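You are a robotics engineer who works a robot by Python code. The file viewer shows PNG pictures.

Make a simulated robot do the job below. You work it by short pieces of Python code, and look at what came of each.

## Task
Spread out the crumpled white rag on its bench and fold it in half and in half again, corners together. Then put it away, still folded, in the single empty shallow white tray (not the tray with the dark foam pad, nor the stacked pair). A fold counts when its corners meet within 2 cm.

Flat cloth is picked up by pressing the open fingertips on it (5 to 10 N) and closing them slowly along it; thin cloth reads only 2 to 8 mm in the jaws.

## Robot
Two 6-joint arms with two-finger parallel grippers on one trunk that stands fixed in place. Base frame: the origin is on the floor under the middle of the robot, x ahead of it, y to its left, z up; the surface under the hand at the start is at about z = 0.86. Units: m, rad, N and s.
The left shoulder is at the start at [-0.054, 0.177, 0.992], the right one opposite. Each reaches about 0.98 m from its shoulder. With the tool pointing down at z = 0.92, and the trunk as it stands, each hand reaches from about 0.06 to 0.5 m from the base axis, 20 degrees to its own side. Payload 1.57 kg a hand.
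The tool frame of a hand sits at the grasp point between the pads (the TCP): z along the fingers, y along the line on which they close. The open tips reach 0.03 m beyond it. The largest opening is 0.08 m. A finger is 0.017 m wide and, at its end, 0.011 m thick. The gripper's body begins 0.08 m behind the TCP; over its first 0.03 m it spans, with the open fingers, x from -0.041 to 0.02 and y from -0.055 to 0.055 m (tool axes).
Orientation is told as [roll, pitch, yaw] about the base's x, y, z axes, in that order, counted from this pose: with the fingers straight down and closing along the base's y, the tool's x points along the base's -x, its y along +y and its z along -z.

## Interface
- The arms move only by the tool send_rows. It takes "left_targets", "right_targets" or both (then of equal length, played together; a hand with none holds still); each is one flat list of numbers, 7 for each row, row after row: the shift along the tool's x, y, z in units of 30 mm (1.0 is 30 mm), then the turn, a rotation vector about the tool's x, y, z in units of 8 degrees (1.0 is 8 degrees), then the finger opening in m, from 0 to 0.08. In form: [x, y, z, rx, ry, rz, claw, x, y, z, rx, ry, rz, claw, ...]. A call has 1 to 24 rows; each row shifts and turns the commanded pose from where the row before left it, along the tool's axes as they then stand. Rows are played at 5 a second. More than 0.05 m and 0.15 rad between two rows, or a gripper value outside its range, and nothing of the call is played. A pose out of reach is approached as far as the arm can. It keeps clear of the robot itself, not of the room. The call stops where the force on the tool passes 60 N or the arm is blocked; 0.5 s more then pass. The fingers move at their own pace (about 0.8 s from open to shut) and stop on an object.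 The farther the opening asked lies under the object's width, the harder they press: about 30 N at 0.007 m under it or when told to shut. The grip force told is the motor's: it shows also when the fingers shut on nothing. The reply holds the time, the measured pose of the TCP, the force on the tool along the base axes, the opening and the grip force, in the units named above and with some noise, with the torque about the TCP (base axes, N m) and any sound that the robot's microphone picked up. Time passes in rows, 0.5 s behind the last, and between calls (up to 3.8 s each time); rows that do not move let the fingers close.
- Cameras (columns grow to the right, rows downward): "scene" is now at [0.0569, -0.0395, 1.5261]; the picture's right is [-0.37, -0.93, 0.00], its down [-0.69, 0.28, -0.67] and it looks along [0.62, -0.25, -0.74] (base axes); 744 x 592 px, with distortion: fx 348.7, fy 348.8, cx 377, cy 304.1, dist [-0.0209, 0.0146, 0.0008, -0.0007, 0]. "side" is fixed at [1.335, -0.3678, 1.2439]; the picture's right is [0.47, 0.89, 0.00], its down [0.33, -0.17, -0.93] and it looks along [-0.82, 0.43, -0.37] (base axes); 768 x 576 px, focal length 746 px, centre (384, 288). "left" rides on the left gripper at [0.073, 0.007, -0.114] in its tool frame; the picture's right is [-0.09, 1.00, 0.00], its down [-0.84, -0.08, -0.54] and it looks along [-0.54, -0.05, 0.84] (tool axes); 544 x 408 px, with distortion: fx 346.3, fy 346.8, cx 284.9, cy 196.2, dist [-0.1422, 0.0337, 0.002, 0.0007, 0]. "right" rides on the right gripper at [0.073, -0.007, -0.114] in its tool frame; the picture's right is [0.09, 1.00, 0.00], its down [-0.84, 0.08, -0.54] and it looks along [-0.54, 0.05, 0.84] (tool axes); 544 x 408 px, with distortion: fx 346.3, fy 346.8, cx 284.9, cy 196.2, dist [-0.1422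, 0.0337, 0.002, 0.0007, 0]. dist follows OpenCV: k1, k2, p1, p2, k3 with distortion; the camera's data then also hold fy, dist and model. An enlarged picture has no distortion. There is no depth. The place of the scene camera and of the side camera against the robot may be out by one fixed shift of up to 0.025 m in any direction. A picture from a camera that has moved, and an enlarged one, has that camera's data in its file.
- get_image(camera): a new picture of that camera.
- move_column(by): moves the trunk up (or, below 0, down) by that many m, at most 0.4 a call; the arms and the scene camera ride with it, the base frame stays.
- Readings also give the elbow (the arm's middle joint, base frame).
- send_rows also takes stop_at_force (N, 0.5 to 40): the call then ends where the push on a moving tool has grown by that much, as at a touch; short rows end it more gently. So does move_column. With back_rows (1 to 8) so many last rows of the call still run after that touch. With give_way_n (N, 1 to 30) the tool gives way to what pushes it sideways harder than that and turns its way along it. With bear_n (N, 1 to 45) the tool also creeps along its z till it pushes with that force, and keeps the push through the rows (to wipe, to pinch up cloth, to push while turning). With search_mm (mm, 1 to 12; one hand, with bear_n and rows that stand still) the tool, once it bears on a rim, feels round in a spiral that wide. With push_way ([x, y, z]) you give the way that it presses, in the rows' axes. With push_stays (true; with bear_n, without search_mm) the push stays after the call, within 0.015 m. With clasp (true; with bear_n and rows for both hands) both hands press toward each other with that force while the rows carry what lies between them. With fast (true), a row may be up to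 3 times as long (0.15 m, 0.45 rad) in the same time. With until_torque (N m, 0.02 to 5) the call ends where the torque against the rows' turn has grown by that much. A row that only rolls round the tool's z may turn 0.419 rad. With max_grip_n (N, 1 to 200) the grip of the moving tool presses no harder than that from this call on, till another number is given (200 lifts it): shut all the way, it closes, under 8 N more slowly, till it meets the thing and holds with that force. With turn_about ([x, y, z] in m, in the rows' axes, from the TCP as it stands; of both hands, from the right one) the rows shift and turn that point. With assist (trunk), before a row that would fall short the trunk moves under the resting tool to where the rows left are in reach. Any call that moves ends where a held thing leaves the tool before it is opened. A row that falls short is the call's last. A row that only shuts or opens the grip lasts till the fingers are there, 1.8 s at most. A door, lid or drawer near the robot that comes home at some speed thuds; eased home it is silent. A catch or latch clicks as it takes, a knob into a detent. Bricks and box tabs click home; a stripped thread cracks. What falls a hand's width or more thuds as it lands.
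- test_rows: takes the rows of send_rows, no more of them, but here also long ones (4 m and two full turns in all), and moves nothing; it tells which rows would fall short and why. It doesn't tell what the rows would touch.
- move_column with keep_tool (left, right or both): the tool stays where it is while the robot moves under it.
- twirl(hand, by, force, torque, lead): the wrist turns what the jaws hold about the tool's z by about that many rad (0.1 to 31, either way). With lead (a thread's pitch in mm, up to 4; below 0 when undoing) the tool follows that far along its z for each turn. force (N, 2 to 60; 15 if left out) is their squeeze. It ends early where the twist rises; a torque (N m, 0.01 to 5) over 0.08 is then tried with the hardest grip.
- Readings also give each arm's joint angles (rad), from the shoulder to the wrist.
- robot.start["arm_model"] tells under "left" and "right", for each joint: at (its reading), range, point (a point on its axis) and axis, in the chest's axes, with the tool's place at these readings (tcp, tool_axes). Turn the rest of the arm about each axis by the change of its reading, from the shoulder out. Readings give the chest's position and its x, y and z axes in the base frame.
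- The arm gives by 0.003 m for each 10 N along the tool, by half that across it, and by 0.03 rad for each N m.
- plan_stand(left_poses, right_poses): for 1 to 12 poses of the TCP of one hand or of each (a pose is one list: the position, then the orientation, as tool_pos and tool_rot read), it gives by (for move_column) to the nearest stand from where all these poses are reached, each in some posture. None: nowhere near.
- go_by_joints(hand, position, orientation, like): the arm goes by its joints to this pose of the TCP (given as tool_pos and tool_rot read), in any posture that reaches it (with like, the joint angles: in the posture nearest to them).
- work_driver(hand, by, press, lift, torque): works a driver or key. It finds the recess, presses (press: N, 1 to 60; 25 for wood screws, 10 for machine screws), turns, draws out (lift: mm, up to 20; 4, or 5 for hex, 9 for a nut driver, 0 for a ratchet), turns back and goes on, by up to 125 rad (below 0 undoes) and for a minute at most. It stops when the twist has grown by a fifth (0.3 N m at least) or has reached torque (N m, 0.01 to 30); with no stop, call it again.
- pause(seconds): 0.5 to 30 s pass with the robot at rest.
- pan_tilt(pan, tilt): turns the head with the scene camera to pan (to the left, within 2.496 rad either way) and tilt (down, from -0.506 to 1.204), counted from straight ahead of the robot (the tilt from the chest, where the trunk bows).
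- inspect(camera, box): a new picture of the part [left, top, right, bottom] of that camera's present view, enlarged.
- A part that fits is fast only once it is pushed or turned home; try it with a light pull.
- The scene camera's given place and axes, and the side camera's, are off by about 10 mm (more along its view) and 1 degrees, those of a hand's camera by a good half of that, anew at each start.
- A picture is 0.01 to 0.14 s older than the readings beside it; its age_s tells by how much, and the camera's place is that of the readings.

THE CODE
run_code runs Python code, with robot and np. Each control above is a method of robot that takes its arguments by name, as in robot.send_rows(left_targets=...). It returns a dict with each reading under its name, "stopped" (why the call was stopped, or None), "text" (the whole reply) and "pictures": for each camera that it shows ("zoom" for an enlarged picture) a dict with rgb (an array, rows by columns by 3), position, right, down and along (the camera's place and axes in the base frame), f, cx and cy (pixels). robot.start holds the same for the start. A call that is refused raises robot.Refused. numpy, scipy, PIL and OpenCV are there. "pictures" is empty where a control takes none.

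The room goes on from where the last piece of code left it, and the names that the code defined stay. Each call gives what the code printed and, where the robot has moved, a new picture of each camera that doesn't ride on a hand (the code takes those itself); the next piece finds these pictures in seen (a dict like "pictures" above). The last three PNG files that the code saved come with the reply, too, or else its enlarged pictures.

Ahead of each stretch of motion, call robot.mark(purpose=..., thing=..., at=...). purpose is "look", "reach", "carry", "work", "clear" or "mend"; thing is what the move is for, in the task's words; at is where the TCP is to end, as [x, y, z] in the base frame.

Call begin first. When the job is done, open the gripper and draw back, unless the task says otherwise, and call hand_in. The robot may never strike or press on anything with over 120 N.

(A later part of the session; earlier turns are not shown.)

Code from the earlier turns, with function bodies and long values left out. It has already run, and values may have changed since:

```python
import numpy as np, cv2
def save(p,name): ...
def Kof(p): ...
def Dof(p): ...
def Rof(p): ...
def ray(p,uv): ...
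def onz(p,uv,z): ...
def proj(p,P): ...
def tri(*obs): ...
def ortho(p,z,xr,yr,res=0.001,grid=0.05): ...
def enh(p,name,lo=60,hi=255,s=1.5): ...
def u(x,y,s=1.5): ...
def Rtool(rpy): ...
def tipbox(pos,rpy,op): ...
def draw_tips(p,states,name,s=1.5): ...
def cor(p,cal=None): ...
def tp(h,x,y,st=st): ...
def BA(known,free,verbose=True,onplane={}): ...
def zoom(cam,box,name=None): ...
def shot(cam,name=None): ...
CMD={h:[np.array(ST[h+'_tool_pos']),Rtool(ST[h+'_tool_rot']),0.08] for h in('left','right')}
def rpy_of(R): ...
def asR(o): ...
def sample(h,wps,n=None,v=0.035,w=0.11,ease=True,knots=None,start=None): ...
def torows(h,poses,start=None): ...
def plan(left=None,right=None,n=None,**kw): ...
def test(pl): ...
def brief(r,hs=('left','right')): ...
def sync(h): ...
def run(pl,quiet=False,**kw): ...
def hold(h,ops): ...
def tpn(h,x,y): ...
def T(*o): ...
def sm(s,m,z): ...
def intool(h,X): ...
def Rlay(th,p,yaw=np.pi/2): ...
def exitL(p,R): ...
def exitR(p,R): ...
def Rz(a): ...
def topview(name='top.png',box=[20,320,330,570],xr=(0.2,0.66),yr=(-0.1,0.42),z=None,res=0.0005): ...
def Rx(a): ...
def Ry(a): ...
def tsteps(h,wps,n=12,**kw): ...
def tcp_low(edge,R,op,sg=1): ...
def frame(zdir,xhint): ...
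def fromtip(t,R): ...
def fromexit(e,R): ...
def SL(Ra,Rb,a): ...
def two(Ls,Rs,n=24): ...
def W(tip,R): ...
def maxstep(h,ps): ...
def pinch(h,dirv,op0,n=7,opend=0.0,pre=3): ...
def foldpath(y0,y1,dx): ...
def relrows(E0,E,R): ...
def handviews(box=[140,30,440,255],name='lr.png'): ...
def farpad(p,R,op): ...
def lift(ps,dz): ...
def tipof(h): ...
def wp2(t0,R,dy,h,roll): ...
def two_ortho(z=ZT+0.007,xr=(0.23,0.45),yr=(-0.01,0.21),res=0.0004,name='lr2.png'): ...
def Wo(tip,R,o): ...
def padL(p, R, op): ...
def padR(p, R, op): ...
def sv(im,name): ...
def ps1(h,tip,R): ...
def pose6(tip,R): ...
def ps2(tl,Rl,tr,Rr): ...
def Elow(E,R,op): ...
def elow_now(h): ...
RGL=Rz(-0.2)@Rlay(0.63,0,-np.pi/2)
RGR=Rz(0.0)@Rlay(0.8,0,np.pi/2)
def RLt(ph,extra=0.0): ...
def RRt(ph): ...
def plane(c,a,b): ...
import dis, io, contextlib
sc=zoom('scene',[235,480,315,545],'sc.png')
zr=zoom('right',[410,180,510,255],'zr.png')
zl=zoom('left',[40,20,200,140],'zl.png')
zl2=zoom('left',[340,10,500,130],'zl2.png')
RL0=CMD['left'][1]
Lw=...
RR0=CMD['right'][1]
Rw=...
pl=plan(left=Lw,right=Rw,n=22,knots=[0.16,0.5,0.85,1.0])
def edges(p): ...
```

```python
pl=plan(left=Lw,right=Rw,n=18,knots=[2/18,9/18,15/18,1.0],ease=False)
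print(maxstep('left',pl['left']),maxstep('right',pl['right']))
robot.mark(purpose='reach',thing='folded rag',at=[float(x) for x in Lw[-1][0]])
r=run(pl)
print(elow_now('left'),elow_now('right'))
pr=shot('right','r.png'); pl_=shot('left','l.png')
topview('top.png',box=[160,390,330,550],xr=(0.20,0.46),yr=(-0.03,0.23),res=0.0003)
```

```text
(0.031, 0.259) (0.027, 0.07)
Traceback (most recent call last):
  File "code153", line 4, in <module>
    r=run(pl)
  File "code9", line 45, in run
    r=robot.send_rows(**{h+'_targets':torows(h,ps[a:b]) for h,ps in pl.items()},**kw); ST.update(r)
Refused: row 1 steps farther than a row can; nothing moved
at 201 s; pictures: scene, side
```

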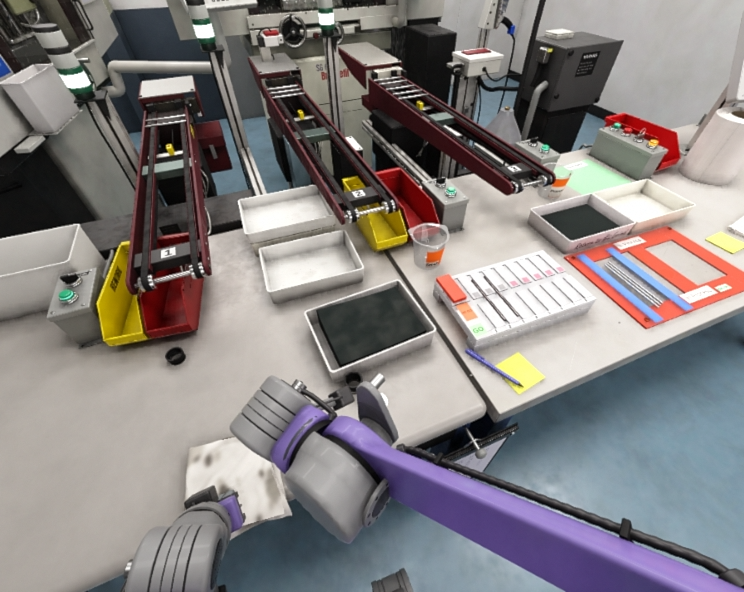

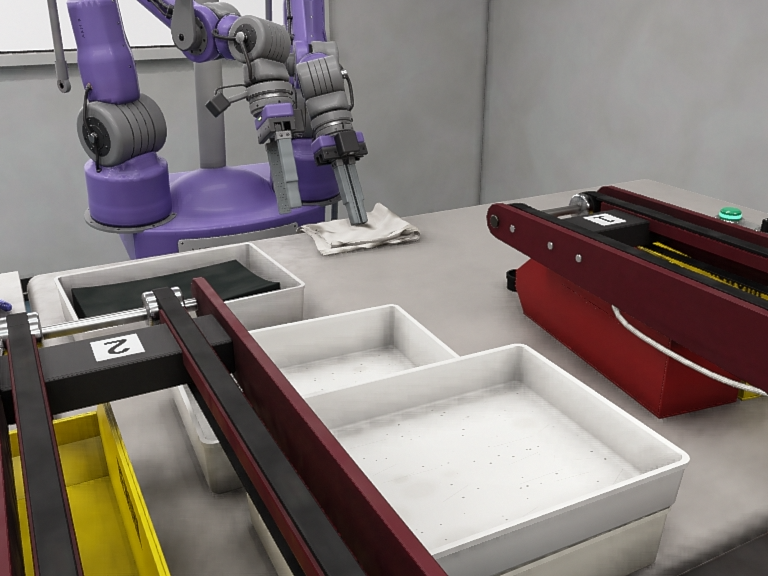

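```python
pl=plan(left=Lw,right=Rw,n=18,knots=[2,7,6,3],ease=False)
ms=(maxstep('left',pl['left']),maxstep('right',pl['right'])); print(ms)
assert max(ms[0][1],ms[1][1])<0.149
robot.mark(purpose='reach',thing='folded rag',at=[float(x) for x in Lw[-1][0]])
r=run(pl)
print(elow_now('left'),elow_now('right'))
pr=shot('right','r.png'); pl_=shot('left','l.png')
topview('top.png',box=[160,390,330,550],xr=(0.20,0.46),yr=(-0.03,0.23),res=0.0003)
```

```text
Traceback (most recent call last):
  File "code154", line 1, in <module>
    pl=plan(left=Lw,right=Rw,n=18,knots=[2,7,6,3],ease=False)
  File "code9", line 34, in plan
    return {h:sample(h,x,n=n,**kw) for h,x in W.items()}
              ~~~~~~^^^^^^^^^^^^^^
  File "code9", line 18, in sample
    T=np.concatenate([[0],np.cumsum(seg)]); T/=T[-1]
                                            ^^^^^^^^
numpy._core._exceptions._UFuncOutputCastingError: Cannot cast ufunc 'divide' output from dtype('float64') to dtype('int64') with casting rule 'same_kind'
at 201 s; pictures: none, as the robot has not moved
```

```python
pl=plan(left=Lw,right=Rw,n=18,knots=[2.,7.,6.,3.],ease=False)
ms=(maxstep('left',pl['left']),maxstep('right',pl['right'])); print(ms)
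assert max(ms[0][1],ms[1][1])<0.149
robot.mark(purpose='reach',thing='folded rag',at=[float(x) for x in Lw[-1][0]])
r=run(pl)
print(elow_now('left'),elow_now('right'))
pr=shot('right','r.png'); pl_=shot('left','l.png')
topview('top.png',box=[160,390,330,550],xr=(0.20,0.46),yr=(-0.03,0.23),res=0.0003)
```

```text
((0.017, 0.124), (0.012, 0.03))
t 205.1 stopped None
  left [0.2273, 0.1781, 0.894] [0.625, -0.003, -1.768] F [0.1, -0.2, -1.0] open 0.0798 grip 0.2
  right [0.2124, 0.0552, 0.892] [-0.797, -0.003, 1.569] F [0.8, 1.0, -0.3] open 0.0759 grip 0.0
[0.2128 0.1809 0.8463] [0.2073 0.0554 0.8439]
at 205 s; pictures: scene, side, r.png, l.png, top.png
```

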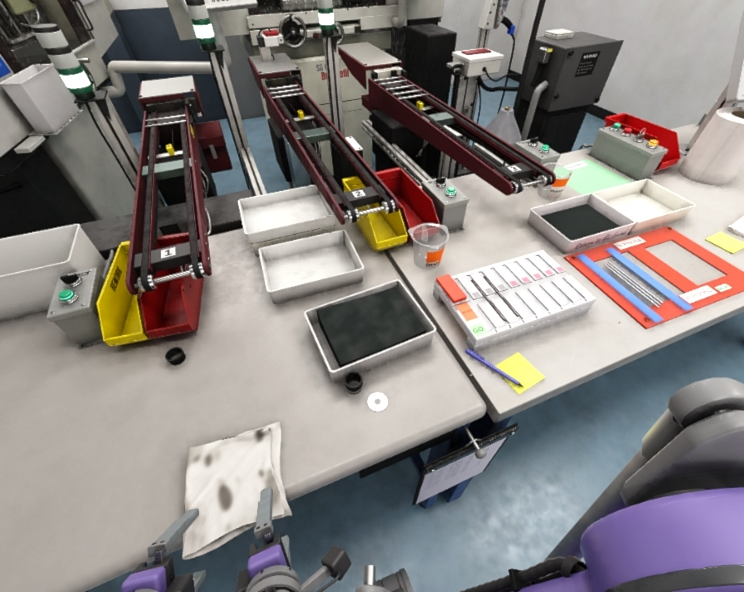

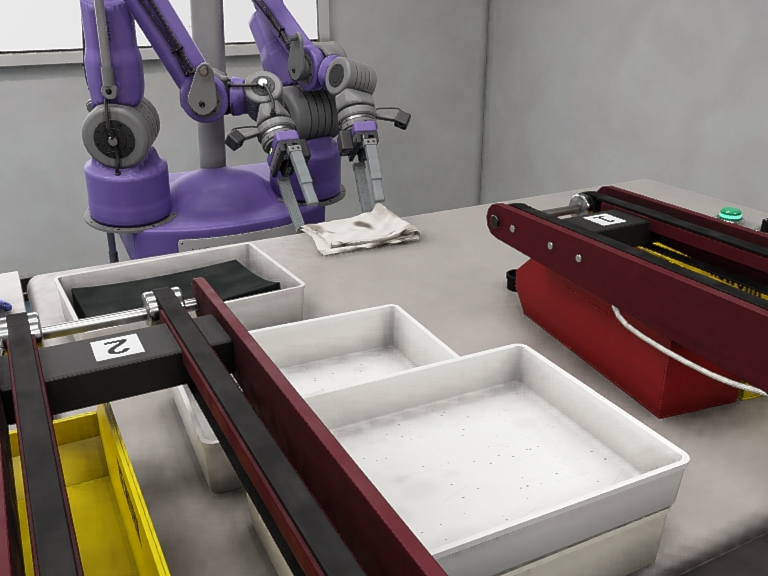

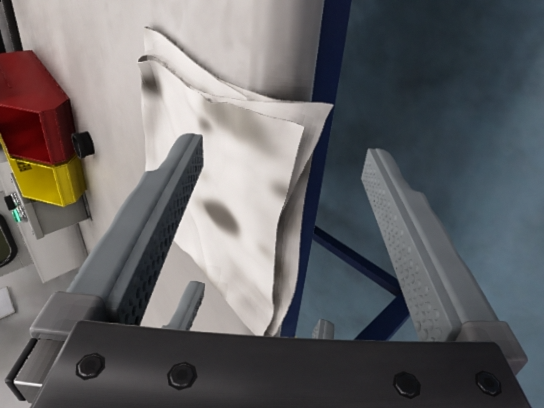

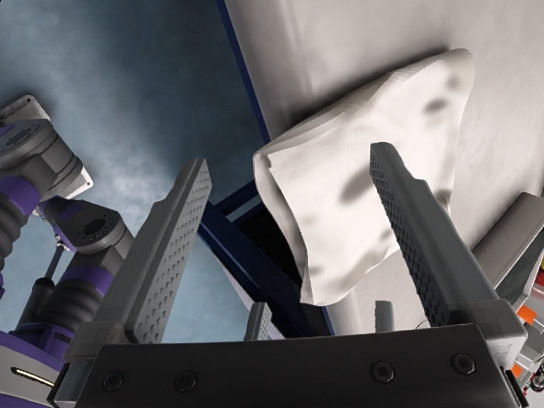

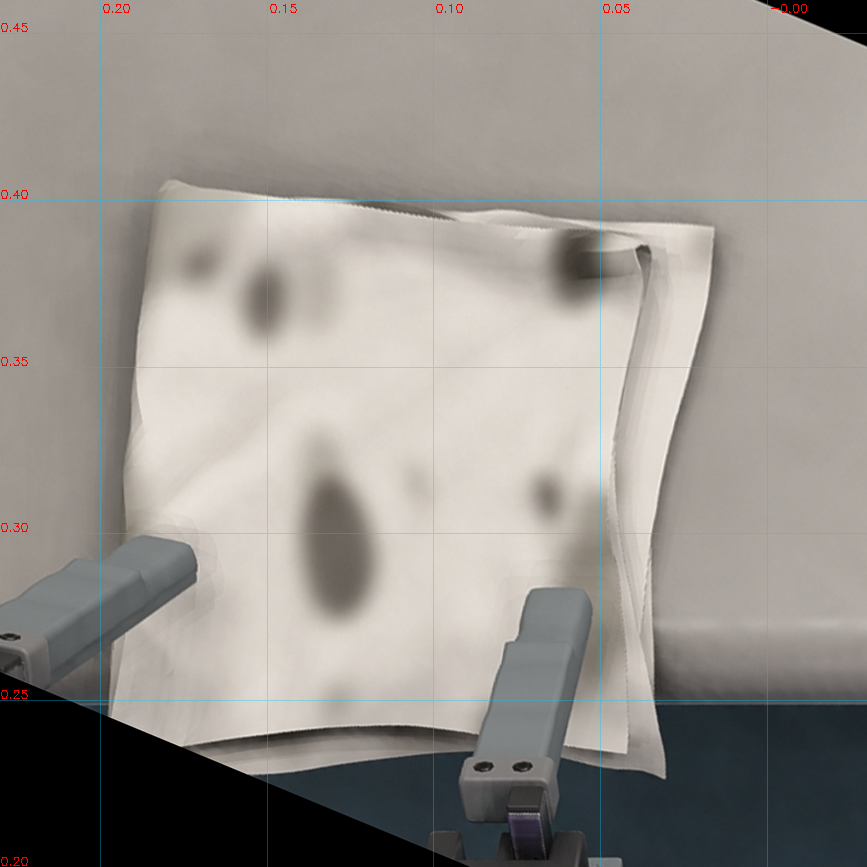

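```python
zl3=zoom('left',[220,120,340,210],'zl.png')
zr3=zoom('right',[230,85,390,205],'zr.png')
sc3=zoom('scene',[160,505,260,585],'sc.png')
```

```text
at 205 s; pictures: zl.png, zr.png, sc.png
```

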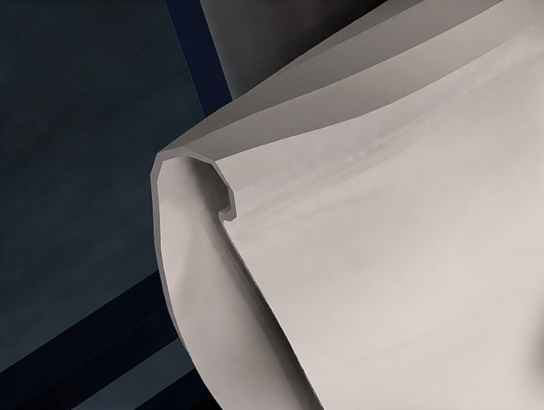

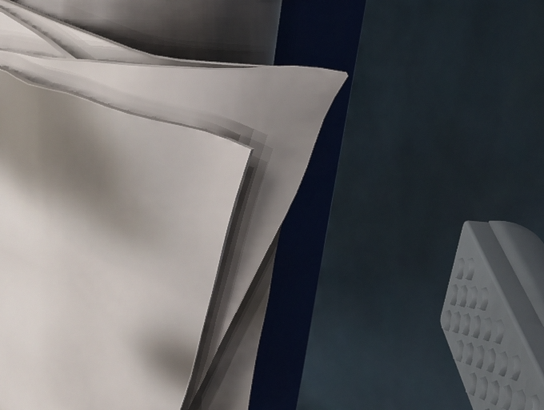

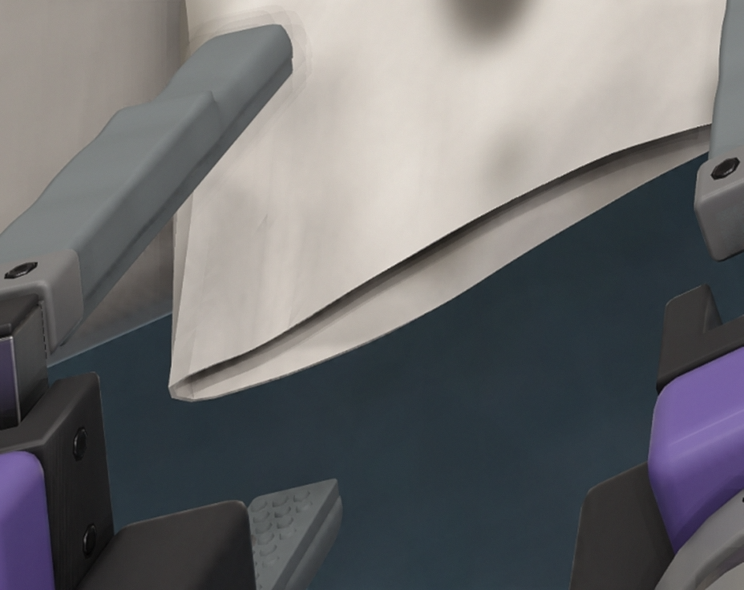

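```python
def curve_tri(pa,uva,pb,poly):
    poly=np.array(poly,float); best=None
    for i in range(len(poly)-1):
        for a in np.linspace(0,1,21):
            uv=poly[i]*(1-a)+poly[i+1]*a
            P,e=T((pa,uva),(pb,tuple(uv))); s=sum(np.linalg.norm(x) for x in e)
            if best is None or s<best[0]: best=(s,P)
    return np.round(best[1],4),round(best[0],1)
botl=[(160,152),(151,175),(153,225),(160,280),(176,335),(200,380),(222,408)]
topl=[(218,162),(234,190),(236,217),(220,215),(245,260),(285,335),(322,408)]
for uv in [(190,401),(240,392),(300,370),(380,338),(450,300)]: print('bot',curve_tri(sc3,uv,zl3,botl))
for uv in [(185,376),(240,355),(300,322),(380,275),(450,235)]: print('top',curve_tri(sc3,uv,zl3,topl))
for uv in [(225,230),(245,265),(285,340)]: print('visible to',[np.round(onz(zl3,uv,z),4) for z in (0.858,0.862)])
```

```text
bot (array([0.2281, 0.1904, 0.8719]), np.float64(0.5))
bot (array([0.2261, 0.1814, 0.8707]), np.float64(0.5))
bot (array([0.226 , 0.1707, 0.8679]), np.float64(0.2))
bot (array([0.2296, 0.1594, 0.855 ]), np.float64(11.2))
bot (array([0.2343, 0.149 , 0.8417]), np.float64(10.5))
top (array([0.2305, 0.1878, 0.8806]), np.float64(0.2))
top (array([0.2268, 0.1726, 0.894 ]), np.float64(8.4))
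top (array([0.2306, 0.1643, 0.8852]), np.float64(11.7))
top (array([0.2362, 0.1527, 0.8728]), np.float64(12.0))
top (array([0.2413, 0.1419, 0.8614]), np.float64(13.7))
visible to [array([0.2401, 0.1673, 0.858 ]), array([0.2383, 0.1702, 0.862 ])]
visible to [array([0.241 , 0.1618, 0.858 ]), array([0.2392, 0.1648, 0.862 ])]
visible to [array([0.2428, 0.1492, 0.858 ]), array([0.2409, 0.1526, 0.862 ])]
at 205 s; pictures: none, as the robot has not moved
```

```python
def EL(x,z,op,y=0.172): return Elow(np.array([x,y,z]),RGL,op)
def ER(x,z,op,y=0.055): return Elow(np.array([x,y,z]),RGR,op)
Ls=[EL(0.219,0.839,0.08,0.179),EL(0.228,0.834,0.08,0.177),EL(0.239,0.832,0.08,0.174),EL(0.247,0.832,0.08),EL(0.249,0.834,0.078),
    EL(0.250,0.840,0.070),EL(0.251,0.846,0.061),EL(0.2525,0.852,0.051),EL(0.2535,0.857,0.041),EL(0.2545,0.861,0.032),EL(0.256,0.865,0.024),EL(0.258,0.868,0.016),EL(0.260,0.870,0.009),EL(0.262,0.872,0.003)]
Rs=[ER(0.213,0.833,0.08),ER(0.225,0.824,0.08),ER(0.240,0.822,0.08),ER(0.251,0.822,0.08),ER(0.254,0.825,0.078),
    ER(0.254,0.833,0.068),ER(0.2535,0.841,0.058),ER(0.253,0.848,0.049),ER(0.253,0.854,0.040),ER(0.2535,0.860,0.031),ER(0.255,0.864,0.023),ER(0.257,0.868,0.015),ER(0.259,0.870,0.009),ER(0.261,0.872,0.003)]
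Ls+= [(Ls[-1][0],RGL,0.0)]*3; Rs+=[(Rs[-1][0],RGR,0.0)]*3
print(maxstep('left',Ls),maxstep('right',Rs)); tt=test({'left':Ls,'right':Rs}); print(tt)
assert 'every row is in reach' in str(tt)
robot.mark(purpose='reach',thing='folded rag',at=[float(x) for x in Ls[-1][0]])
r=run({'left':Ls,'right':Rs},max_grip_n=200)
print(elow_now('left'),elow_now('right'))
pr=shot('right','r.png'); pl_=shot('left','l.png')
zoom('side',[280,175,430,290],'sz.png')
```

```text
(0.012, 0.0) (0.015, 0.0)
every row is in reach
t 214.7 stopped None
  left [0.2446, 0.175, 0.8964] [0.625, -0.006, -1.772] F [0.4, 0.2, 0.1] open 0.0031 grip 30.0
  right [0.2424, 0.0555, 0.8909] [-0.794, -0.002, 1.57] F [-0.5, -0.4, 0.4] open 0.0043 grip 9.4
[0.2605 0.1716 0.8712] [0.2623 0.0555 0.8683]
at 215 s; pictures: scene, side, r.png, l.png, sz.png
```

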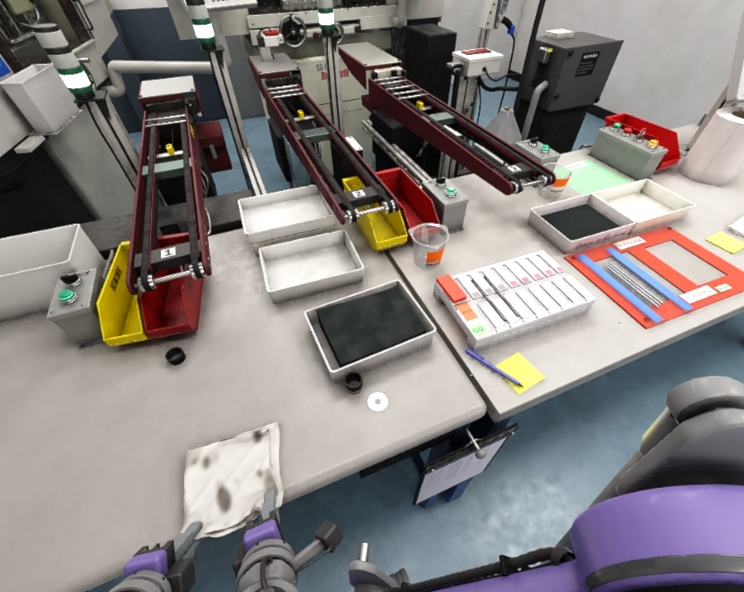

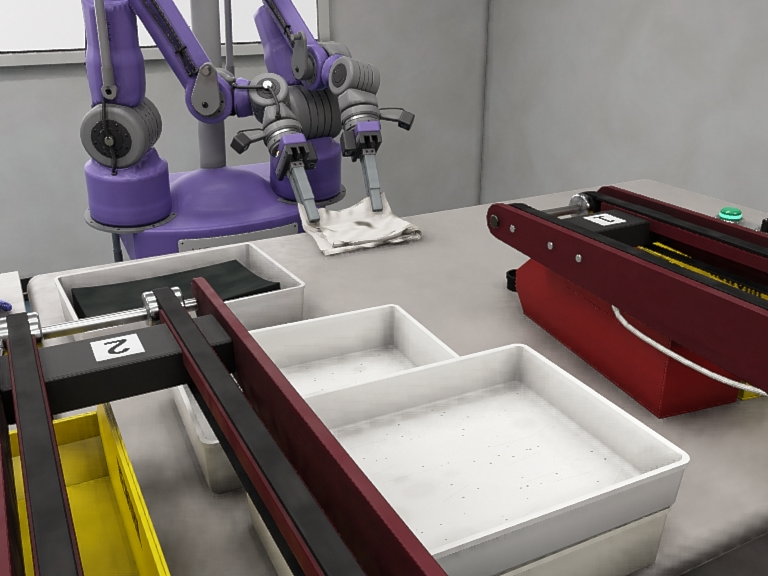

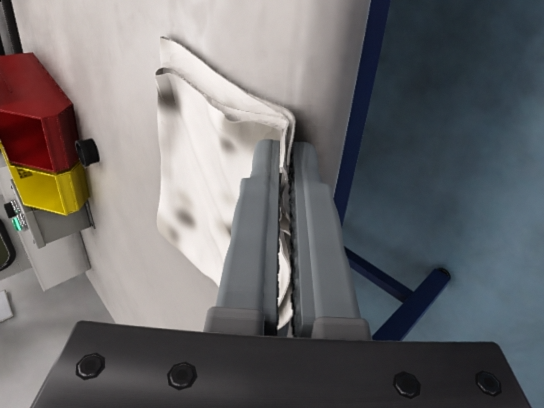

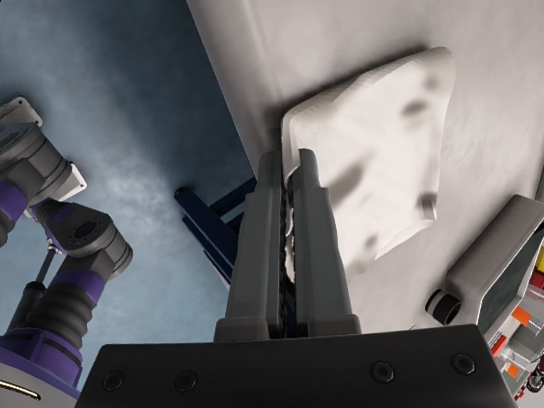

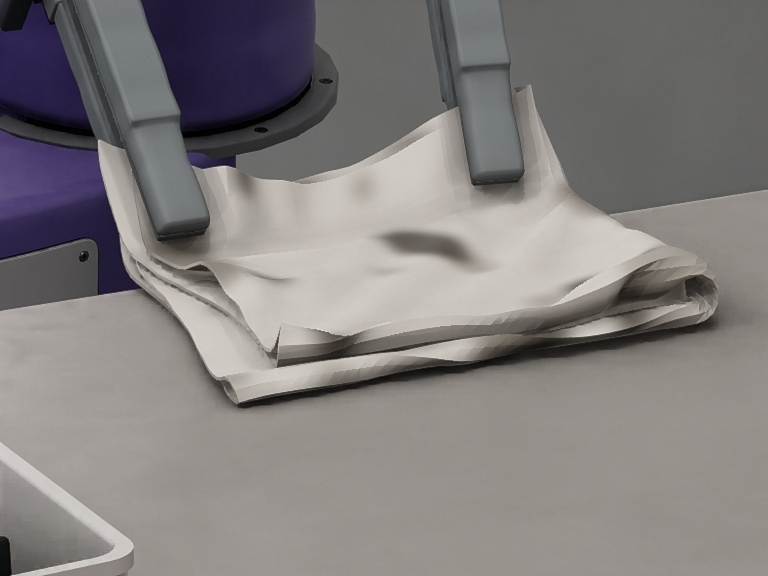

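```python
z1=zoom('right',[220,95,360,300],'zr.png')
z2=zoom('left',[220,100,360,300],'zl.png')
z3=zoom('scene',[170,470,300,565],'sc.png')
```

```text
at 215 s; pictures: zr.png, zl.png, sc.png
```

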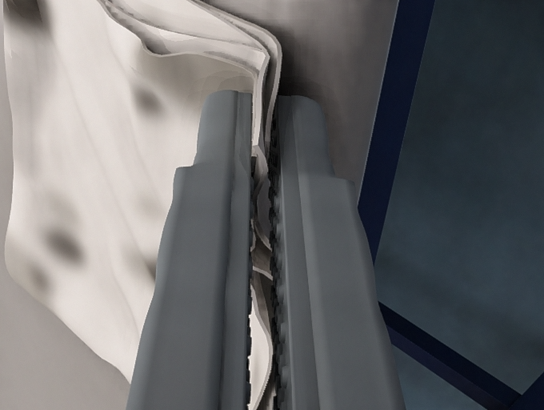

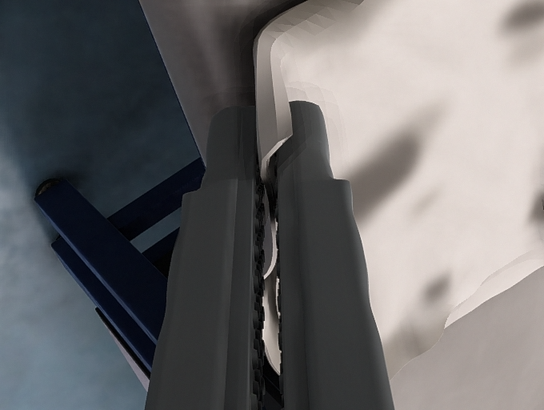

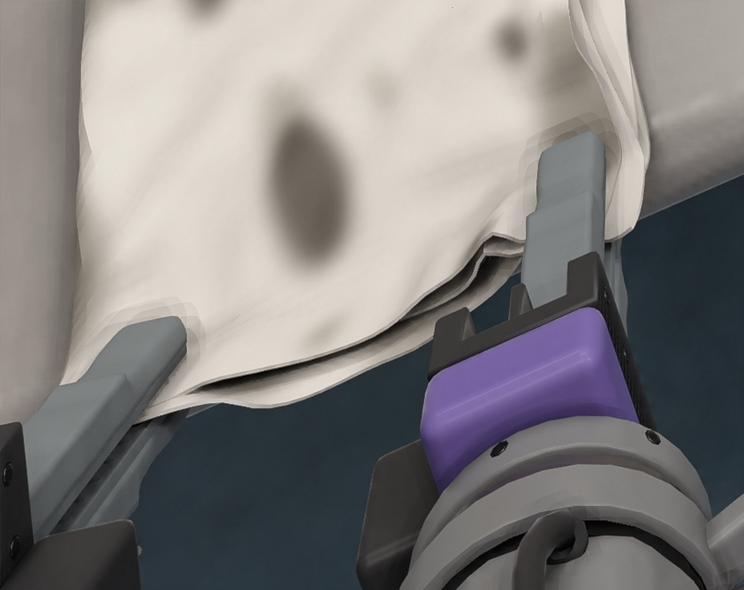

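```python
tL0=tipof('left').copy(); tR0=tipof('right').copy(); print(tL0,tR0)
dLR=tR0-tL0
def pair(tl,pL,pR,ex=0.0,d=None):
    tl=np.array(tl,float); d=dLR if d is None else np.array(d,float)
    return W(tl,RLt(pL,ex)), W(tl+d,RRt(pR))
A=[pair((0.280,0.1715,0.917),0.63,0.79),pair((0.317,0.169,0.972),0.63,0.75),pair((0.385,0.158,1.040),0.65,0.72),pair((0.44,0.138,1.075),0.69,0.74)]
pl=plan(left=[a[0] for a in A],right=[a[1] for a in A],n=20,knots=[4.,4.5,6.,4.])
print(maxstep('left',pl['left']),maxstep('right',pl['right'])); tt=test(pl); print(tt)
assert 'every row is in reach' in str(tt)
robot.mark(purpose='carry',thing='folded rag',at=[float(x) for x in A[-1][0][0]])
r=run(pl)
pr=shot('right','r.png'); pl_=shot('left','l.png')
zoom('side',[270,50,510,250],'sz.png')
```

```text
[0.2632 0.1718 0.8729] [0.262  0.055  0.8731]
(0.017, 0.01) (0.017, 0.009)
every row is in reach
t 219.3 stopped None
  left [0.4201, 0.142, 1.0958] [0.688, 0.006, -1.772] F [0.0, 0.9, 0.3] open 0.0031 grip 30.4
  right [0.4188, 0.0223, 1.094] [-0.741, 0.003, 1.573] F [-0.8, 0.0, -0.8] open 0.0043 grip 9.2
at 220 s; pictures: scene, side, r.png, l.png, sz.png
```

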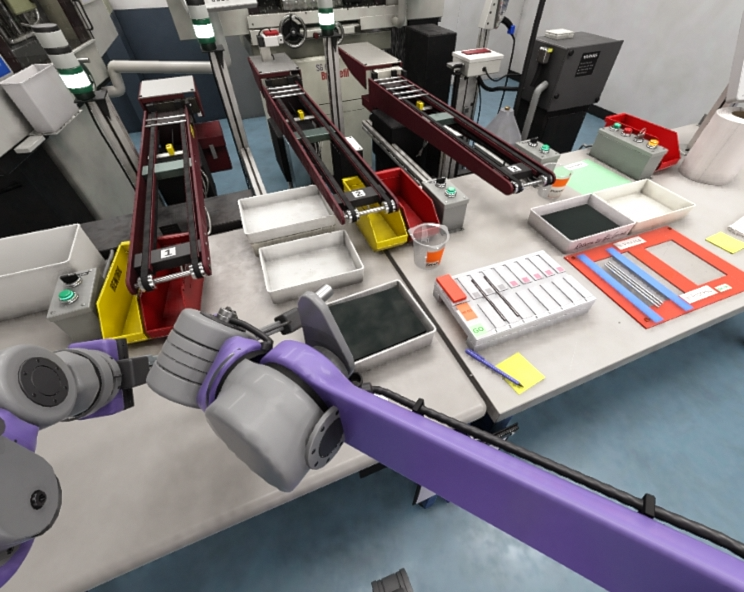

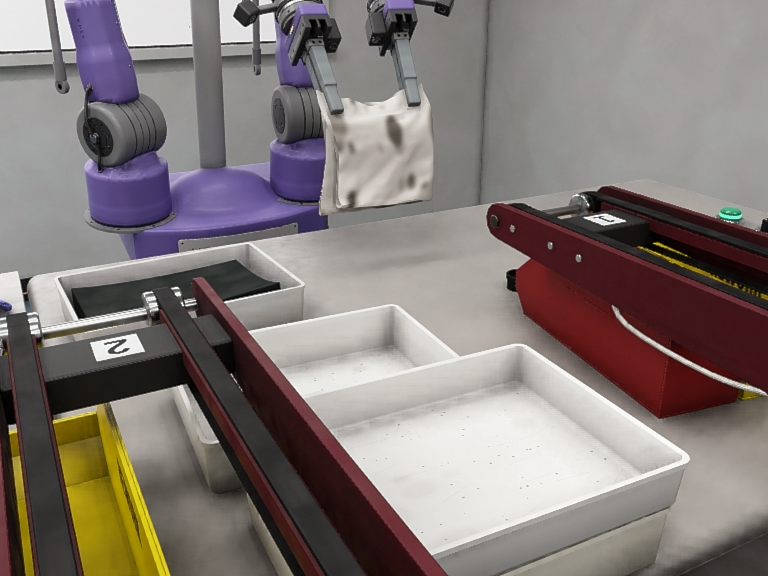

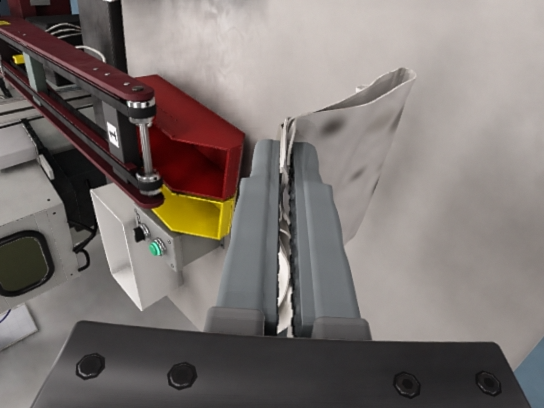

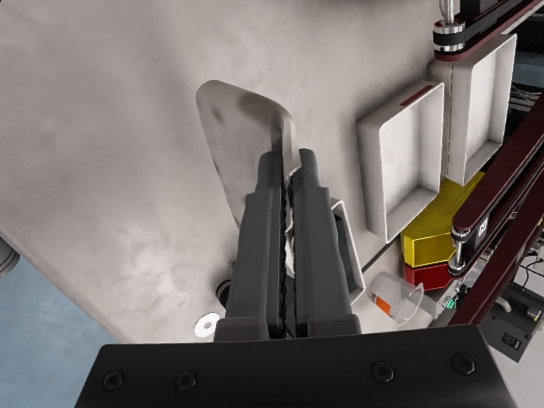

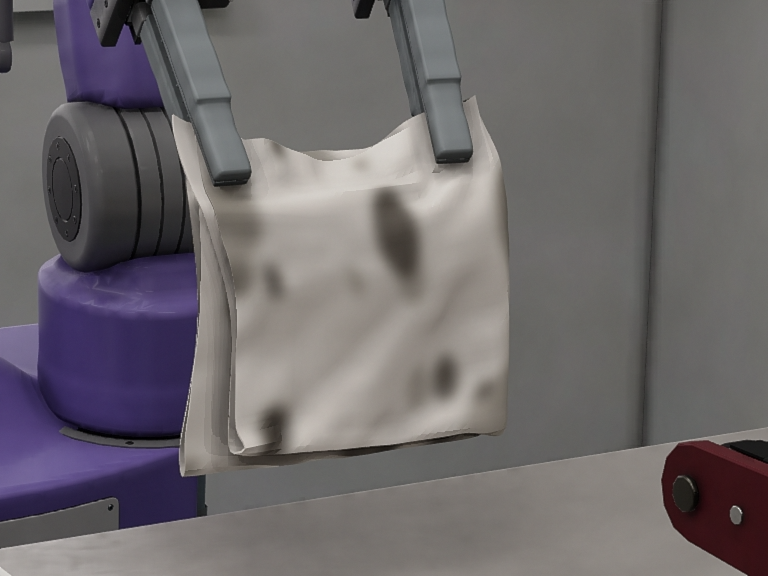

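```python
sz=zoom('side',[270,50,510,250])
print('BR',T((sz,(184,474)),(pr,(410,71))))
print('BL',T((sz,(500,433)),(pl_,(208,82))))
print(tipof('left'),tipof('right'))
B=[pair((0.53,0.085,1.09),0.80,0.80,-0.02),pair((0.68,-0.015,1.092),1.0,0.95,-0.06),pair((0.805,-0.074,1.075),1.17,1.1,-0.1)]
pl=plan(left=[a[0] for a in B],right=[a[1] for a in B],n=24,knots=[1.05,1.8,1.45])
print(maxstep('left',pl['left']),maxstep('right',pl['right'])); tt=test(pl); print(tt)
```

```text
BR (array([ 0.4425, -0.0078,  0.9408]), [array([-0.6,  0.2]), array([-0.1,  0.2])])
BL (array([0.469 , 0.1506, 0.9462]), [array([0.9, 0.1]), array([-0.1,  0.6])])
[0.44  0.138 1.075] [0.4389 0.0212 1.0752]
(0.019, 0.023) (0.019, 0.02)
every row is in reach
at 220 s; pictures: scene, side, 870_zoom.png
```

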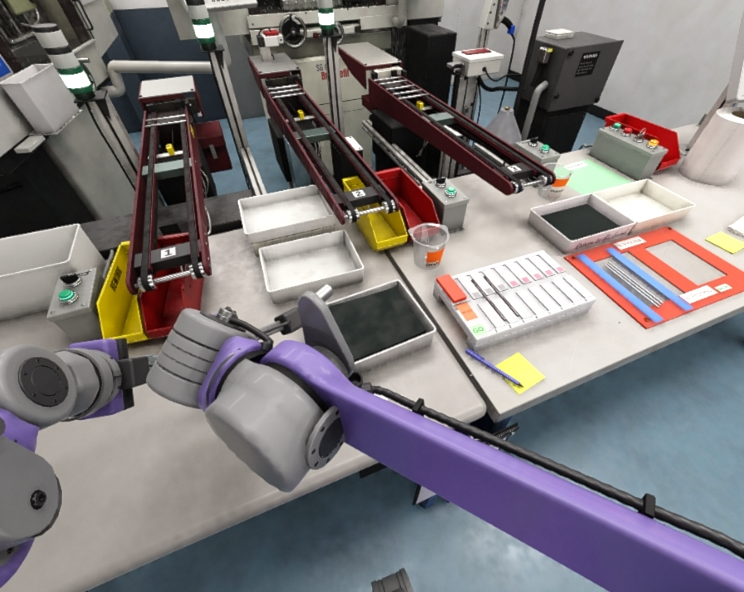

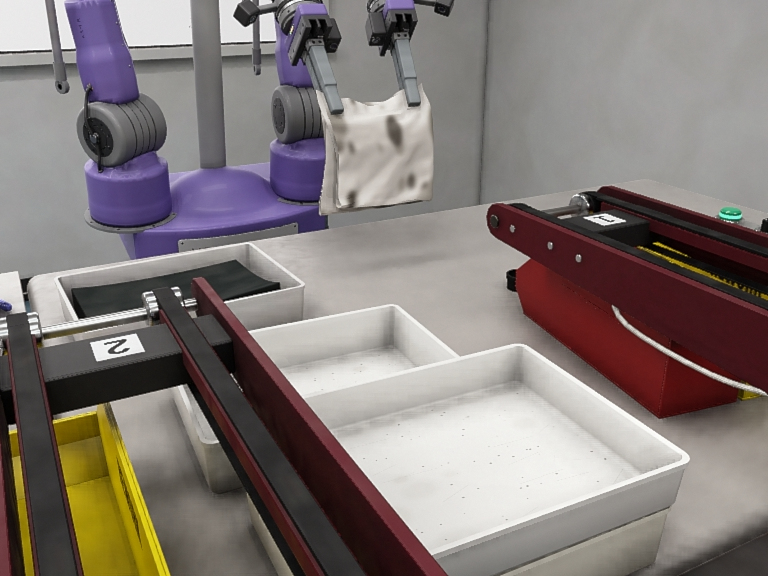

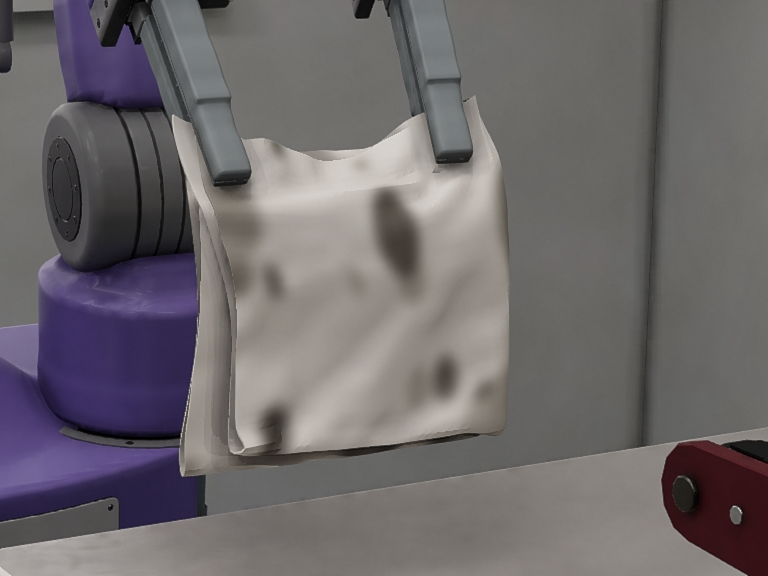

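```python
robot.mark(purpose='carry',thing='folded rag',at=[float(x) for x in B[-1][0][0]])
r=run(pl)
pr=shot('right','r.png'); pl_=shot('left','l.png')
sz=zoom('side',[130,20,530,420],'sz.png')
```

```text
t 224.9 stopped None
  left [0.7772, -0.0665, 1.0841] [1.162, 0.093, -1.845] F [0.0, -0.4, 1.0] open 0.0031 grip 29.8
  right [0.7814, -0.1899, 1.0846] [-1.099, -0.005, 1.577] F [0.4, -0.5, -0.3] open 0.0043 grip 8.6
at 225 s; pictures: scene, side, r.png, l.png, sz.png
```

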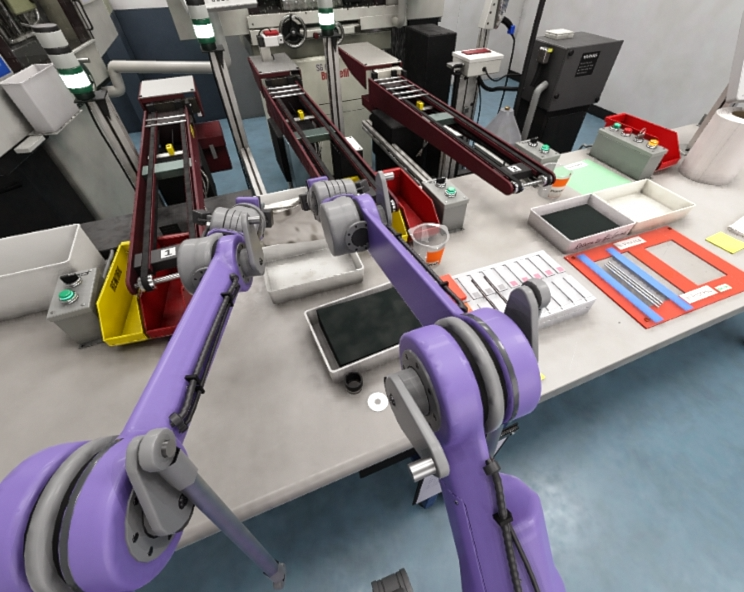

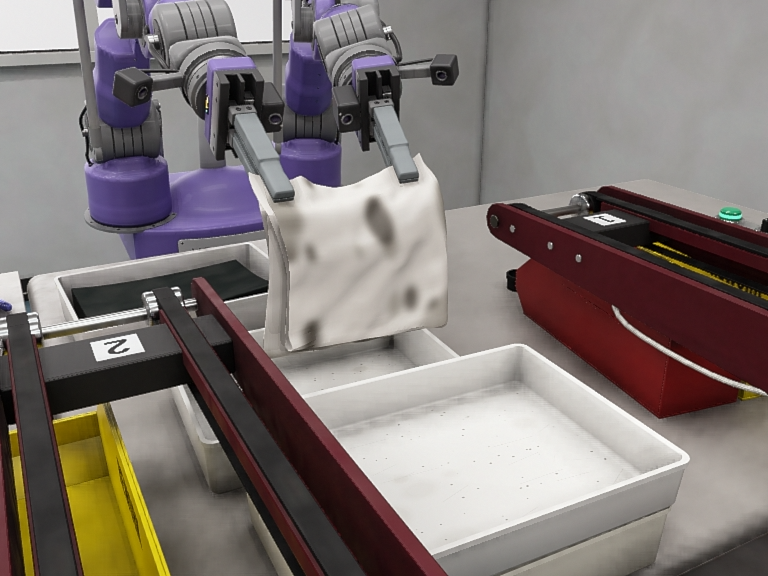

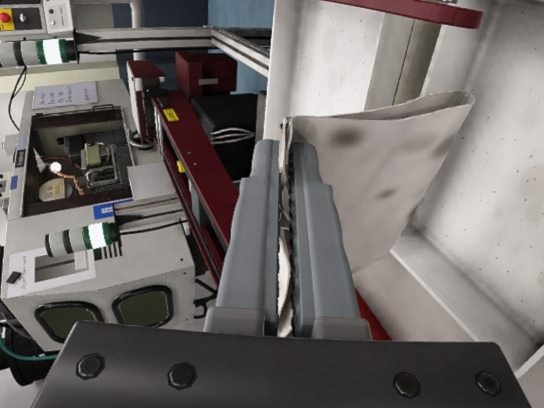

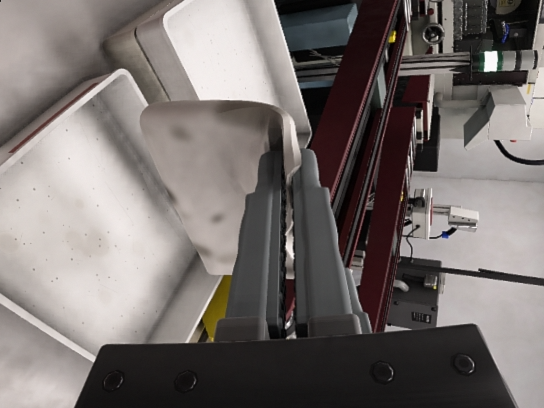

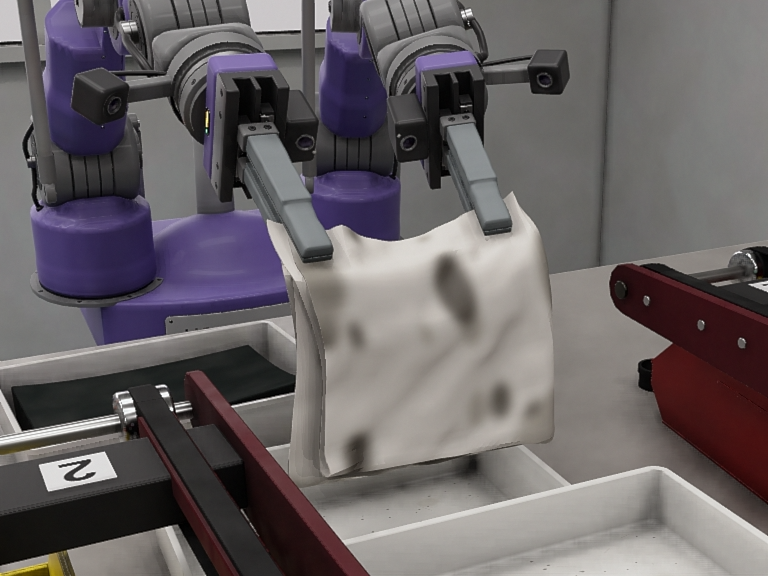

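```python
print('BR',T((sz,(290,474)),(pr,(474,97))))
print('BL',T((sz,(549,439)),(pl_,(144,110))))
print('tips',tpn('left',0,0),tpn('right',0,0))
zl=zoom('left',[0,40,240,220],'zl.png')
zr=zoom('right',[330,0,544,300],'zr.png')
# tray overlay
import cv2
tr=np.array([(0.698,-0.032),(0.684,-0.275),(0.862,-0.285),(0.872,-0.038)])
im=pl_['rgb'].copy()
for c in tr:
    for z in (0.913,0.864):
        u=proj(pl_,np.array([c[0],c[1],z])); print(c,z,np.round(u,1), np.round(proj(pr,np.array([c[0],c[1],z])),1))
```

```text
BR (array([ 0.8033, -0.2147,  0.9483]), [array([-2.9,  1.3]), array([-1.8,  2.6])])
BL (array([ 0.8402, -0.0587,  0.9525]), [array([-0.6,  0. ]), array([-0. , -0.5])])
tips [ 0.804  -0.0729  1.0722] [ 0.8081 -0.1897  1.071 ]
[ 0.698 -0.032] 0.913 [-117.2  245.3] [518.7 388.5]
[ 0.698 -0.032] 0.864 [-144.3  233.2] [550.9 361.1]
[ 0.684 -0.275] 0.913 [148.3 408.3] [1205.3  -29.9]
[ 0.684 -0.275] 0.864 [113.7 390.2] [1171.5  -14. ]
[ 0.862 -0.285] 0.913 [230.6 256.2] [467.2 -25.2]
[ 0.862 -0.285] 0.864 [198.4 250.4] [506.1 -14.6]
[ 0.872 -0.038] 0.913 [112.1  60.9] [378.6 242.3]
[ 0.872 -0.038] 0.864 [75.  69.7] [411.9 231.6]
at 226 s; pictures: zl.png, zr.png
```

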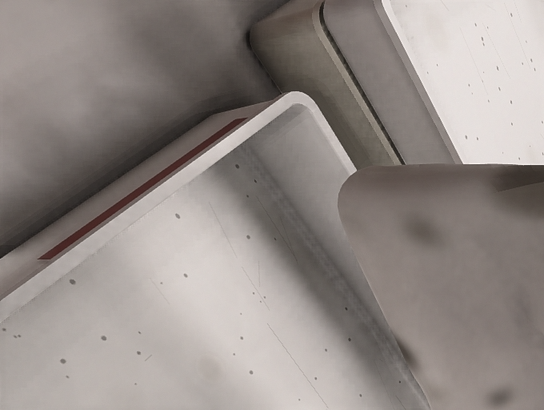

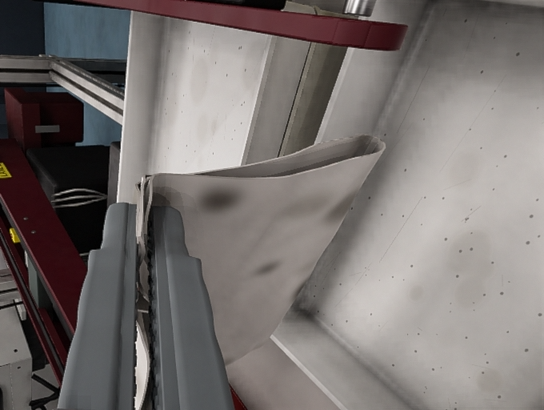

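```python
for nm,uv in [('far rim inner a',(312,112)),('far rim inner b',(347,168)),('left rim inner a',(280,112)),('left rim inner b',(10,315))]:
    print(nm,np.round(onz(zl,uv,0.913),4))
for nm,uv in [('far floor a',(245,145)),('far floor b',(330,265)),('far floor c',(415,385))]:
    print(nm,np.round(onz(zl,uv,0.863),4))
for nm,uv in [('R far rim inner',(352,48)),('R far rim inner',(322,140)),('R left rim inner',(280,337)),('R left rim inner',(345,405))]:
    print(nm,np.round(onz(zr,uv,0.913),4))
for nm,uv in [('R far floor',(428,20)),('R far floor',(385,120)),('R far floor',(308,310)),('R left floor',(410,405))]:
    print(nm,np.round(onz(zr,uv,0.863),4))
for nm,uv in [('near rim',(0,296)),('near rim',(90,357)),('right rim',(195,335)),('right rim',(218,285))]:
    print(nm,np.round(onz(pl_,uv,0.913),4))
print('corner',T((pl_,(124,70)),(pr,(388,249))))
```

```text
far rim inner a [ 0.8768 -0.0562  0.913 ]
far rim inner b [ 0.876  -0.0808  0.913 ]
left rim inner a [ 0.8645 -0.0491  0.913 ]
left rim inner b [ 0.7546 -0.0453  0.913 ]
far floor a [ 0.8765 -0.0666  0.863 ]
far floor b [ 0.8736 -0.1317  0.863 ]
far floor c [ 0.8696 -0.2195  0.863 ]
R far rim inner [ 0.8696 -0.2497  0.913 ]
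R far rim inner [ 0.8698 -0.1975  0.913 ]
R left rim inner [ 0.8496 -0.0472  0.913 ]
R left rim inner [ 0.7823 -0.0419  0.913 ]
R far floor [ 0.8641 -0.2672  0.863 ]
R far floor [ 0.8663 -0.2096  0.863 ]
R far floor [ 0.8682 -0.0469  0.863 ]
R left floor [ 0.7651 -0.0377  0.863 ]
near rim [ 0.7047 -0.0939  0.913 ]
near rim [ 0.7001 -0.1813  0.913 ]
right rim [ 0.7649 -0.2908  0.913 ]
right rim [ 0.8246 -0.2881  0.913 ]
corner (array([ 0.8622, -0.0395,  0.9163]), [array([-8.7,  5.2]), array([-7.3, -2.5])])
at 226 s; pictures: none, as the robot has not moved
```

```python
def pr2(tl,pL,tr,pR,ex=-0.1,ol=0.0,orr=0.0):
    return Wo(np.array(tl,float),RLt(pL,ex),ol), Wo(np.array(tr,float),RRt(pR),orr)
C=[pr2((0.820,-0.083,1.034),1.17,(0.832,-0.198,1.034),1.1),
   pr2((0.840,-0.085,1.006),1.2,(0.856,-0.199,1.007),1.12),
   pr2((0.841,-0.085,0.991),1.2,(0.857,-0.199,0.992),1.12)]
pl=plan(left=[a[0] for a in C],right=[a[1] for a in C],n=14,knots=[1.1,1.0,0.6])
print(maxstep('left',pl['left']),maxstep('right',pl['right'])); tt=test(pl); print(tt)
D=[pr2((0.818,-0.085,0.979),1.1,(0.822,-0.201,0.980),1.0),
   pr2((0.778,-0.085,0.955),0.92,(0.779,-0.201,0.952),0.8),
   pr2((0.750,-0.084,0.922),0.78,(0.751,-0.200,0.917),0.64),
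   pr2((0.742,-0.084,0.902),0.74,(0.742,-0.200,0.895),0.6)]
allp=plan(left=[a[0] for a in C+D],right=[a[1] for a in C+D],n=24); print(test(allp))
```

```text
(0.009, 0.007) (0.009, 0.004)
every row is in reach
every row is in reach
at 226 s; pictures: scene, side
```

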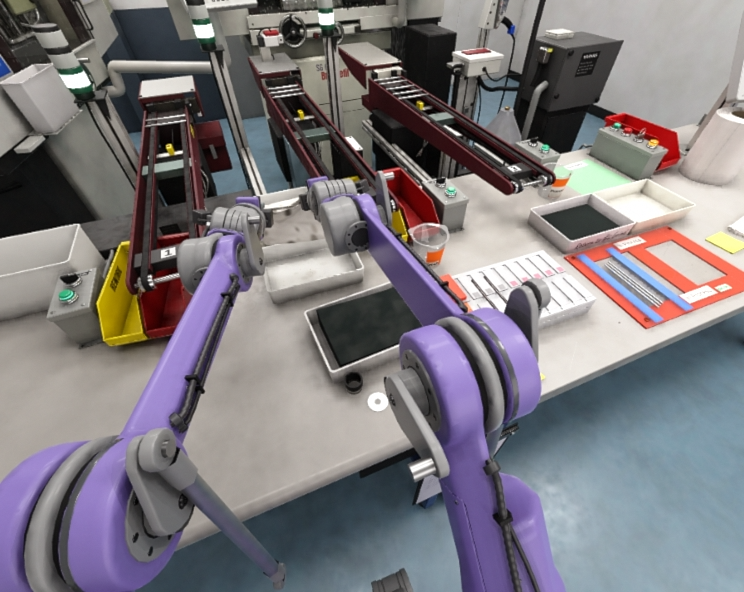

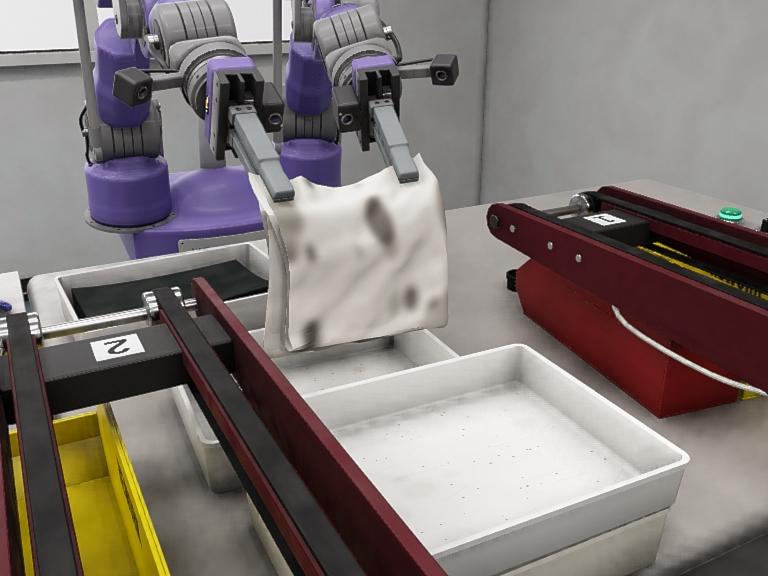

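```python
print('conv end',T((seen['side'],(198,280)),(pr,(478,20))))
robot.mark(purpose='carry',thing='folded rag',at=[float(x) for x in C[-1][0][0]])
r=run(pl)
pr=shot('right','r.png'); pl_=shot('left','l.png')
sc=zoom('scene',[235,185,385,305],'sc.png')
print('tips',tpn('left',0,0),tpn('right',0,0))
```

```text
Traceback (most recent call last):
  File "code166", line 1, in <module>
    print('conv end',T((seen['side'],(198,280)),(pr,(478,20))))
                     ~^^^^^^^^^^^^^^^^^^^^^^^^^^^^^^^^^^^^^^^^
  File "code16", line 4, in T
    X,e=tri(*[(cor(p),uv) for p,uv in o]); return X,e
               ~~~^^^
  File "code7", line 7, in cor
    d=(cal or CAL)[p['cam']]; R=Rof(p); q=dict(p)
                   ~^^^^^^^
KeyError: 'cam'
at 226 s; pictures: none, as the robot has not moved
```

```python
sd=shot('side')
ce=T((sd,(198,280)),(pr,(478,20))); print('conv end',ce)
assert ce[0][0]>0.765 and ce[0][1]<-0.24
robot.mark(purpose='carry',thing='folded rag',at=[float(x) for x in C[-1][0][0]])
r=run(pl)
pr=shot('right','r.png'); pl_=shot('left','l.png')
sc=zoom('scene',[235,185,385,305],'sc.png')
print('tips',tpn('left',0,0),tpn('right',0,0))
```

```text
conv end (array([ 0.7748, -0.2579,  1.0093]), [array([-2.4,  0.6]), array([-2.5,  4.6])])
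t 229.1 stopped None
  left [0.8125, -0.0783, 0.9994] [1.191, 0.099, -1.841] F [-0.7, -0.5, 0.2] open 0.0031 grip 29.9
  right [0.8284, -0.1977, 1.0055] [-1.123, 0.007, 1.568] F [-0.3, -0.2, 0.5] open 0.0043 grip 8.9
tips [ 0.8396 -0.0847  0.9883] [ 0.8554 -0.1979  0.9925]
at 229 s; pictures: scene, side, r.png, l.png, sc.png
```

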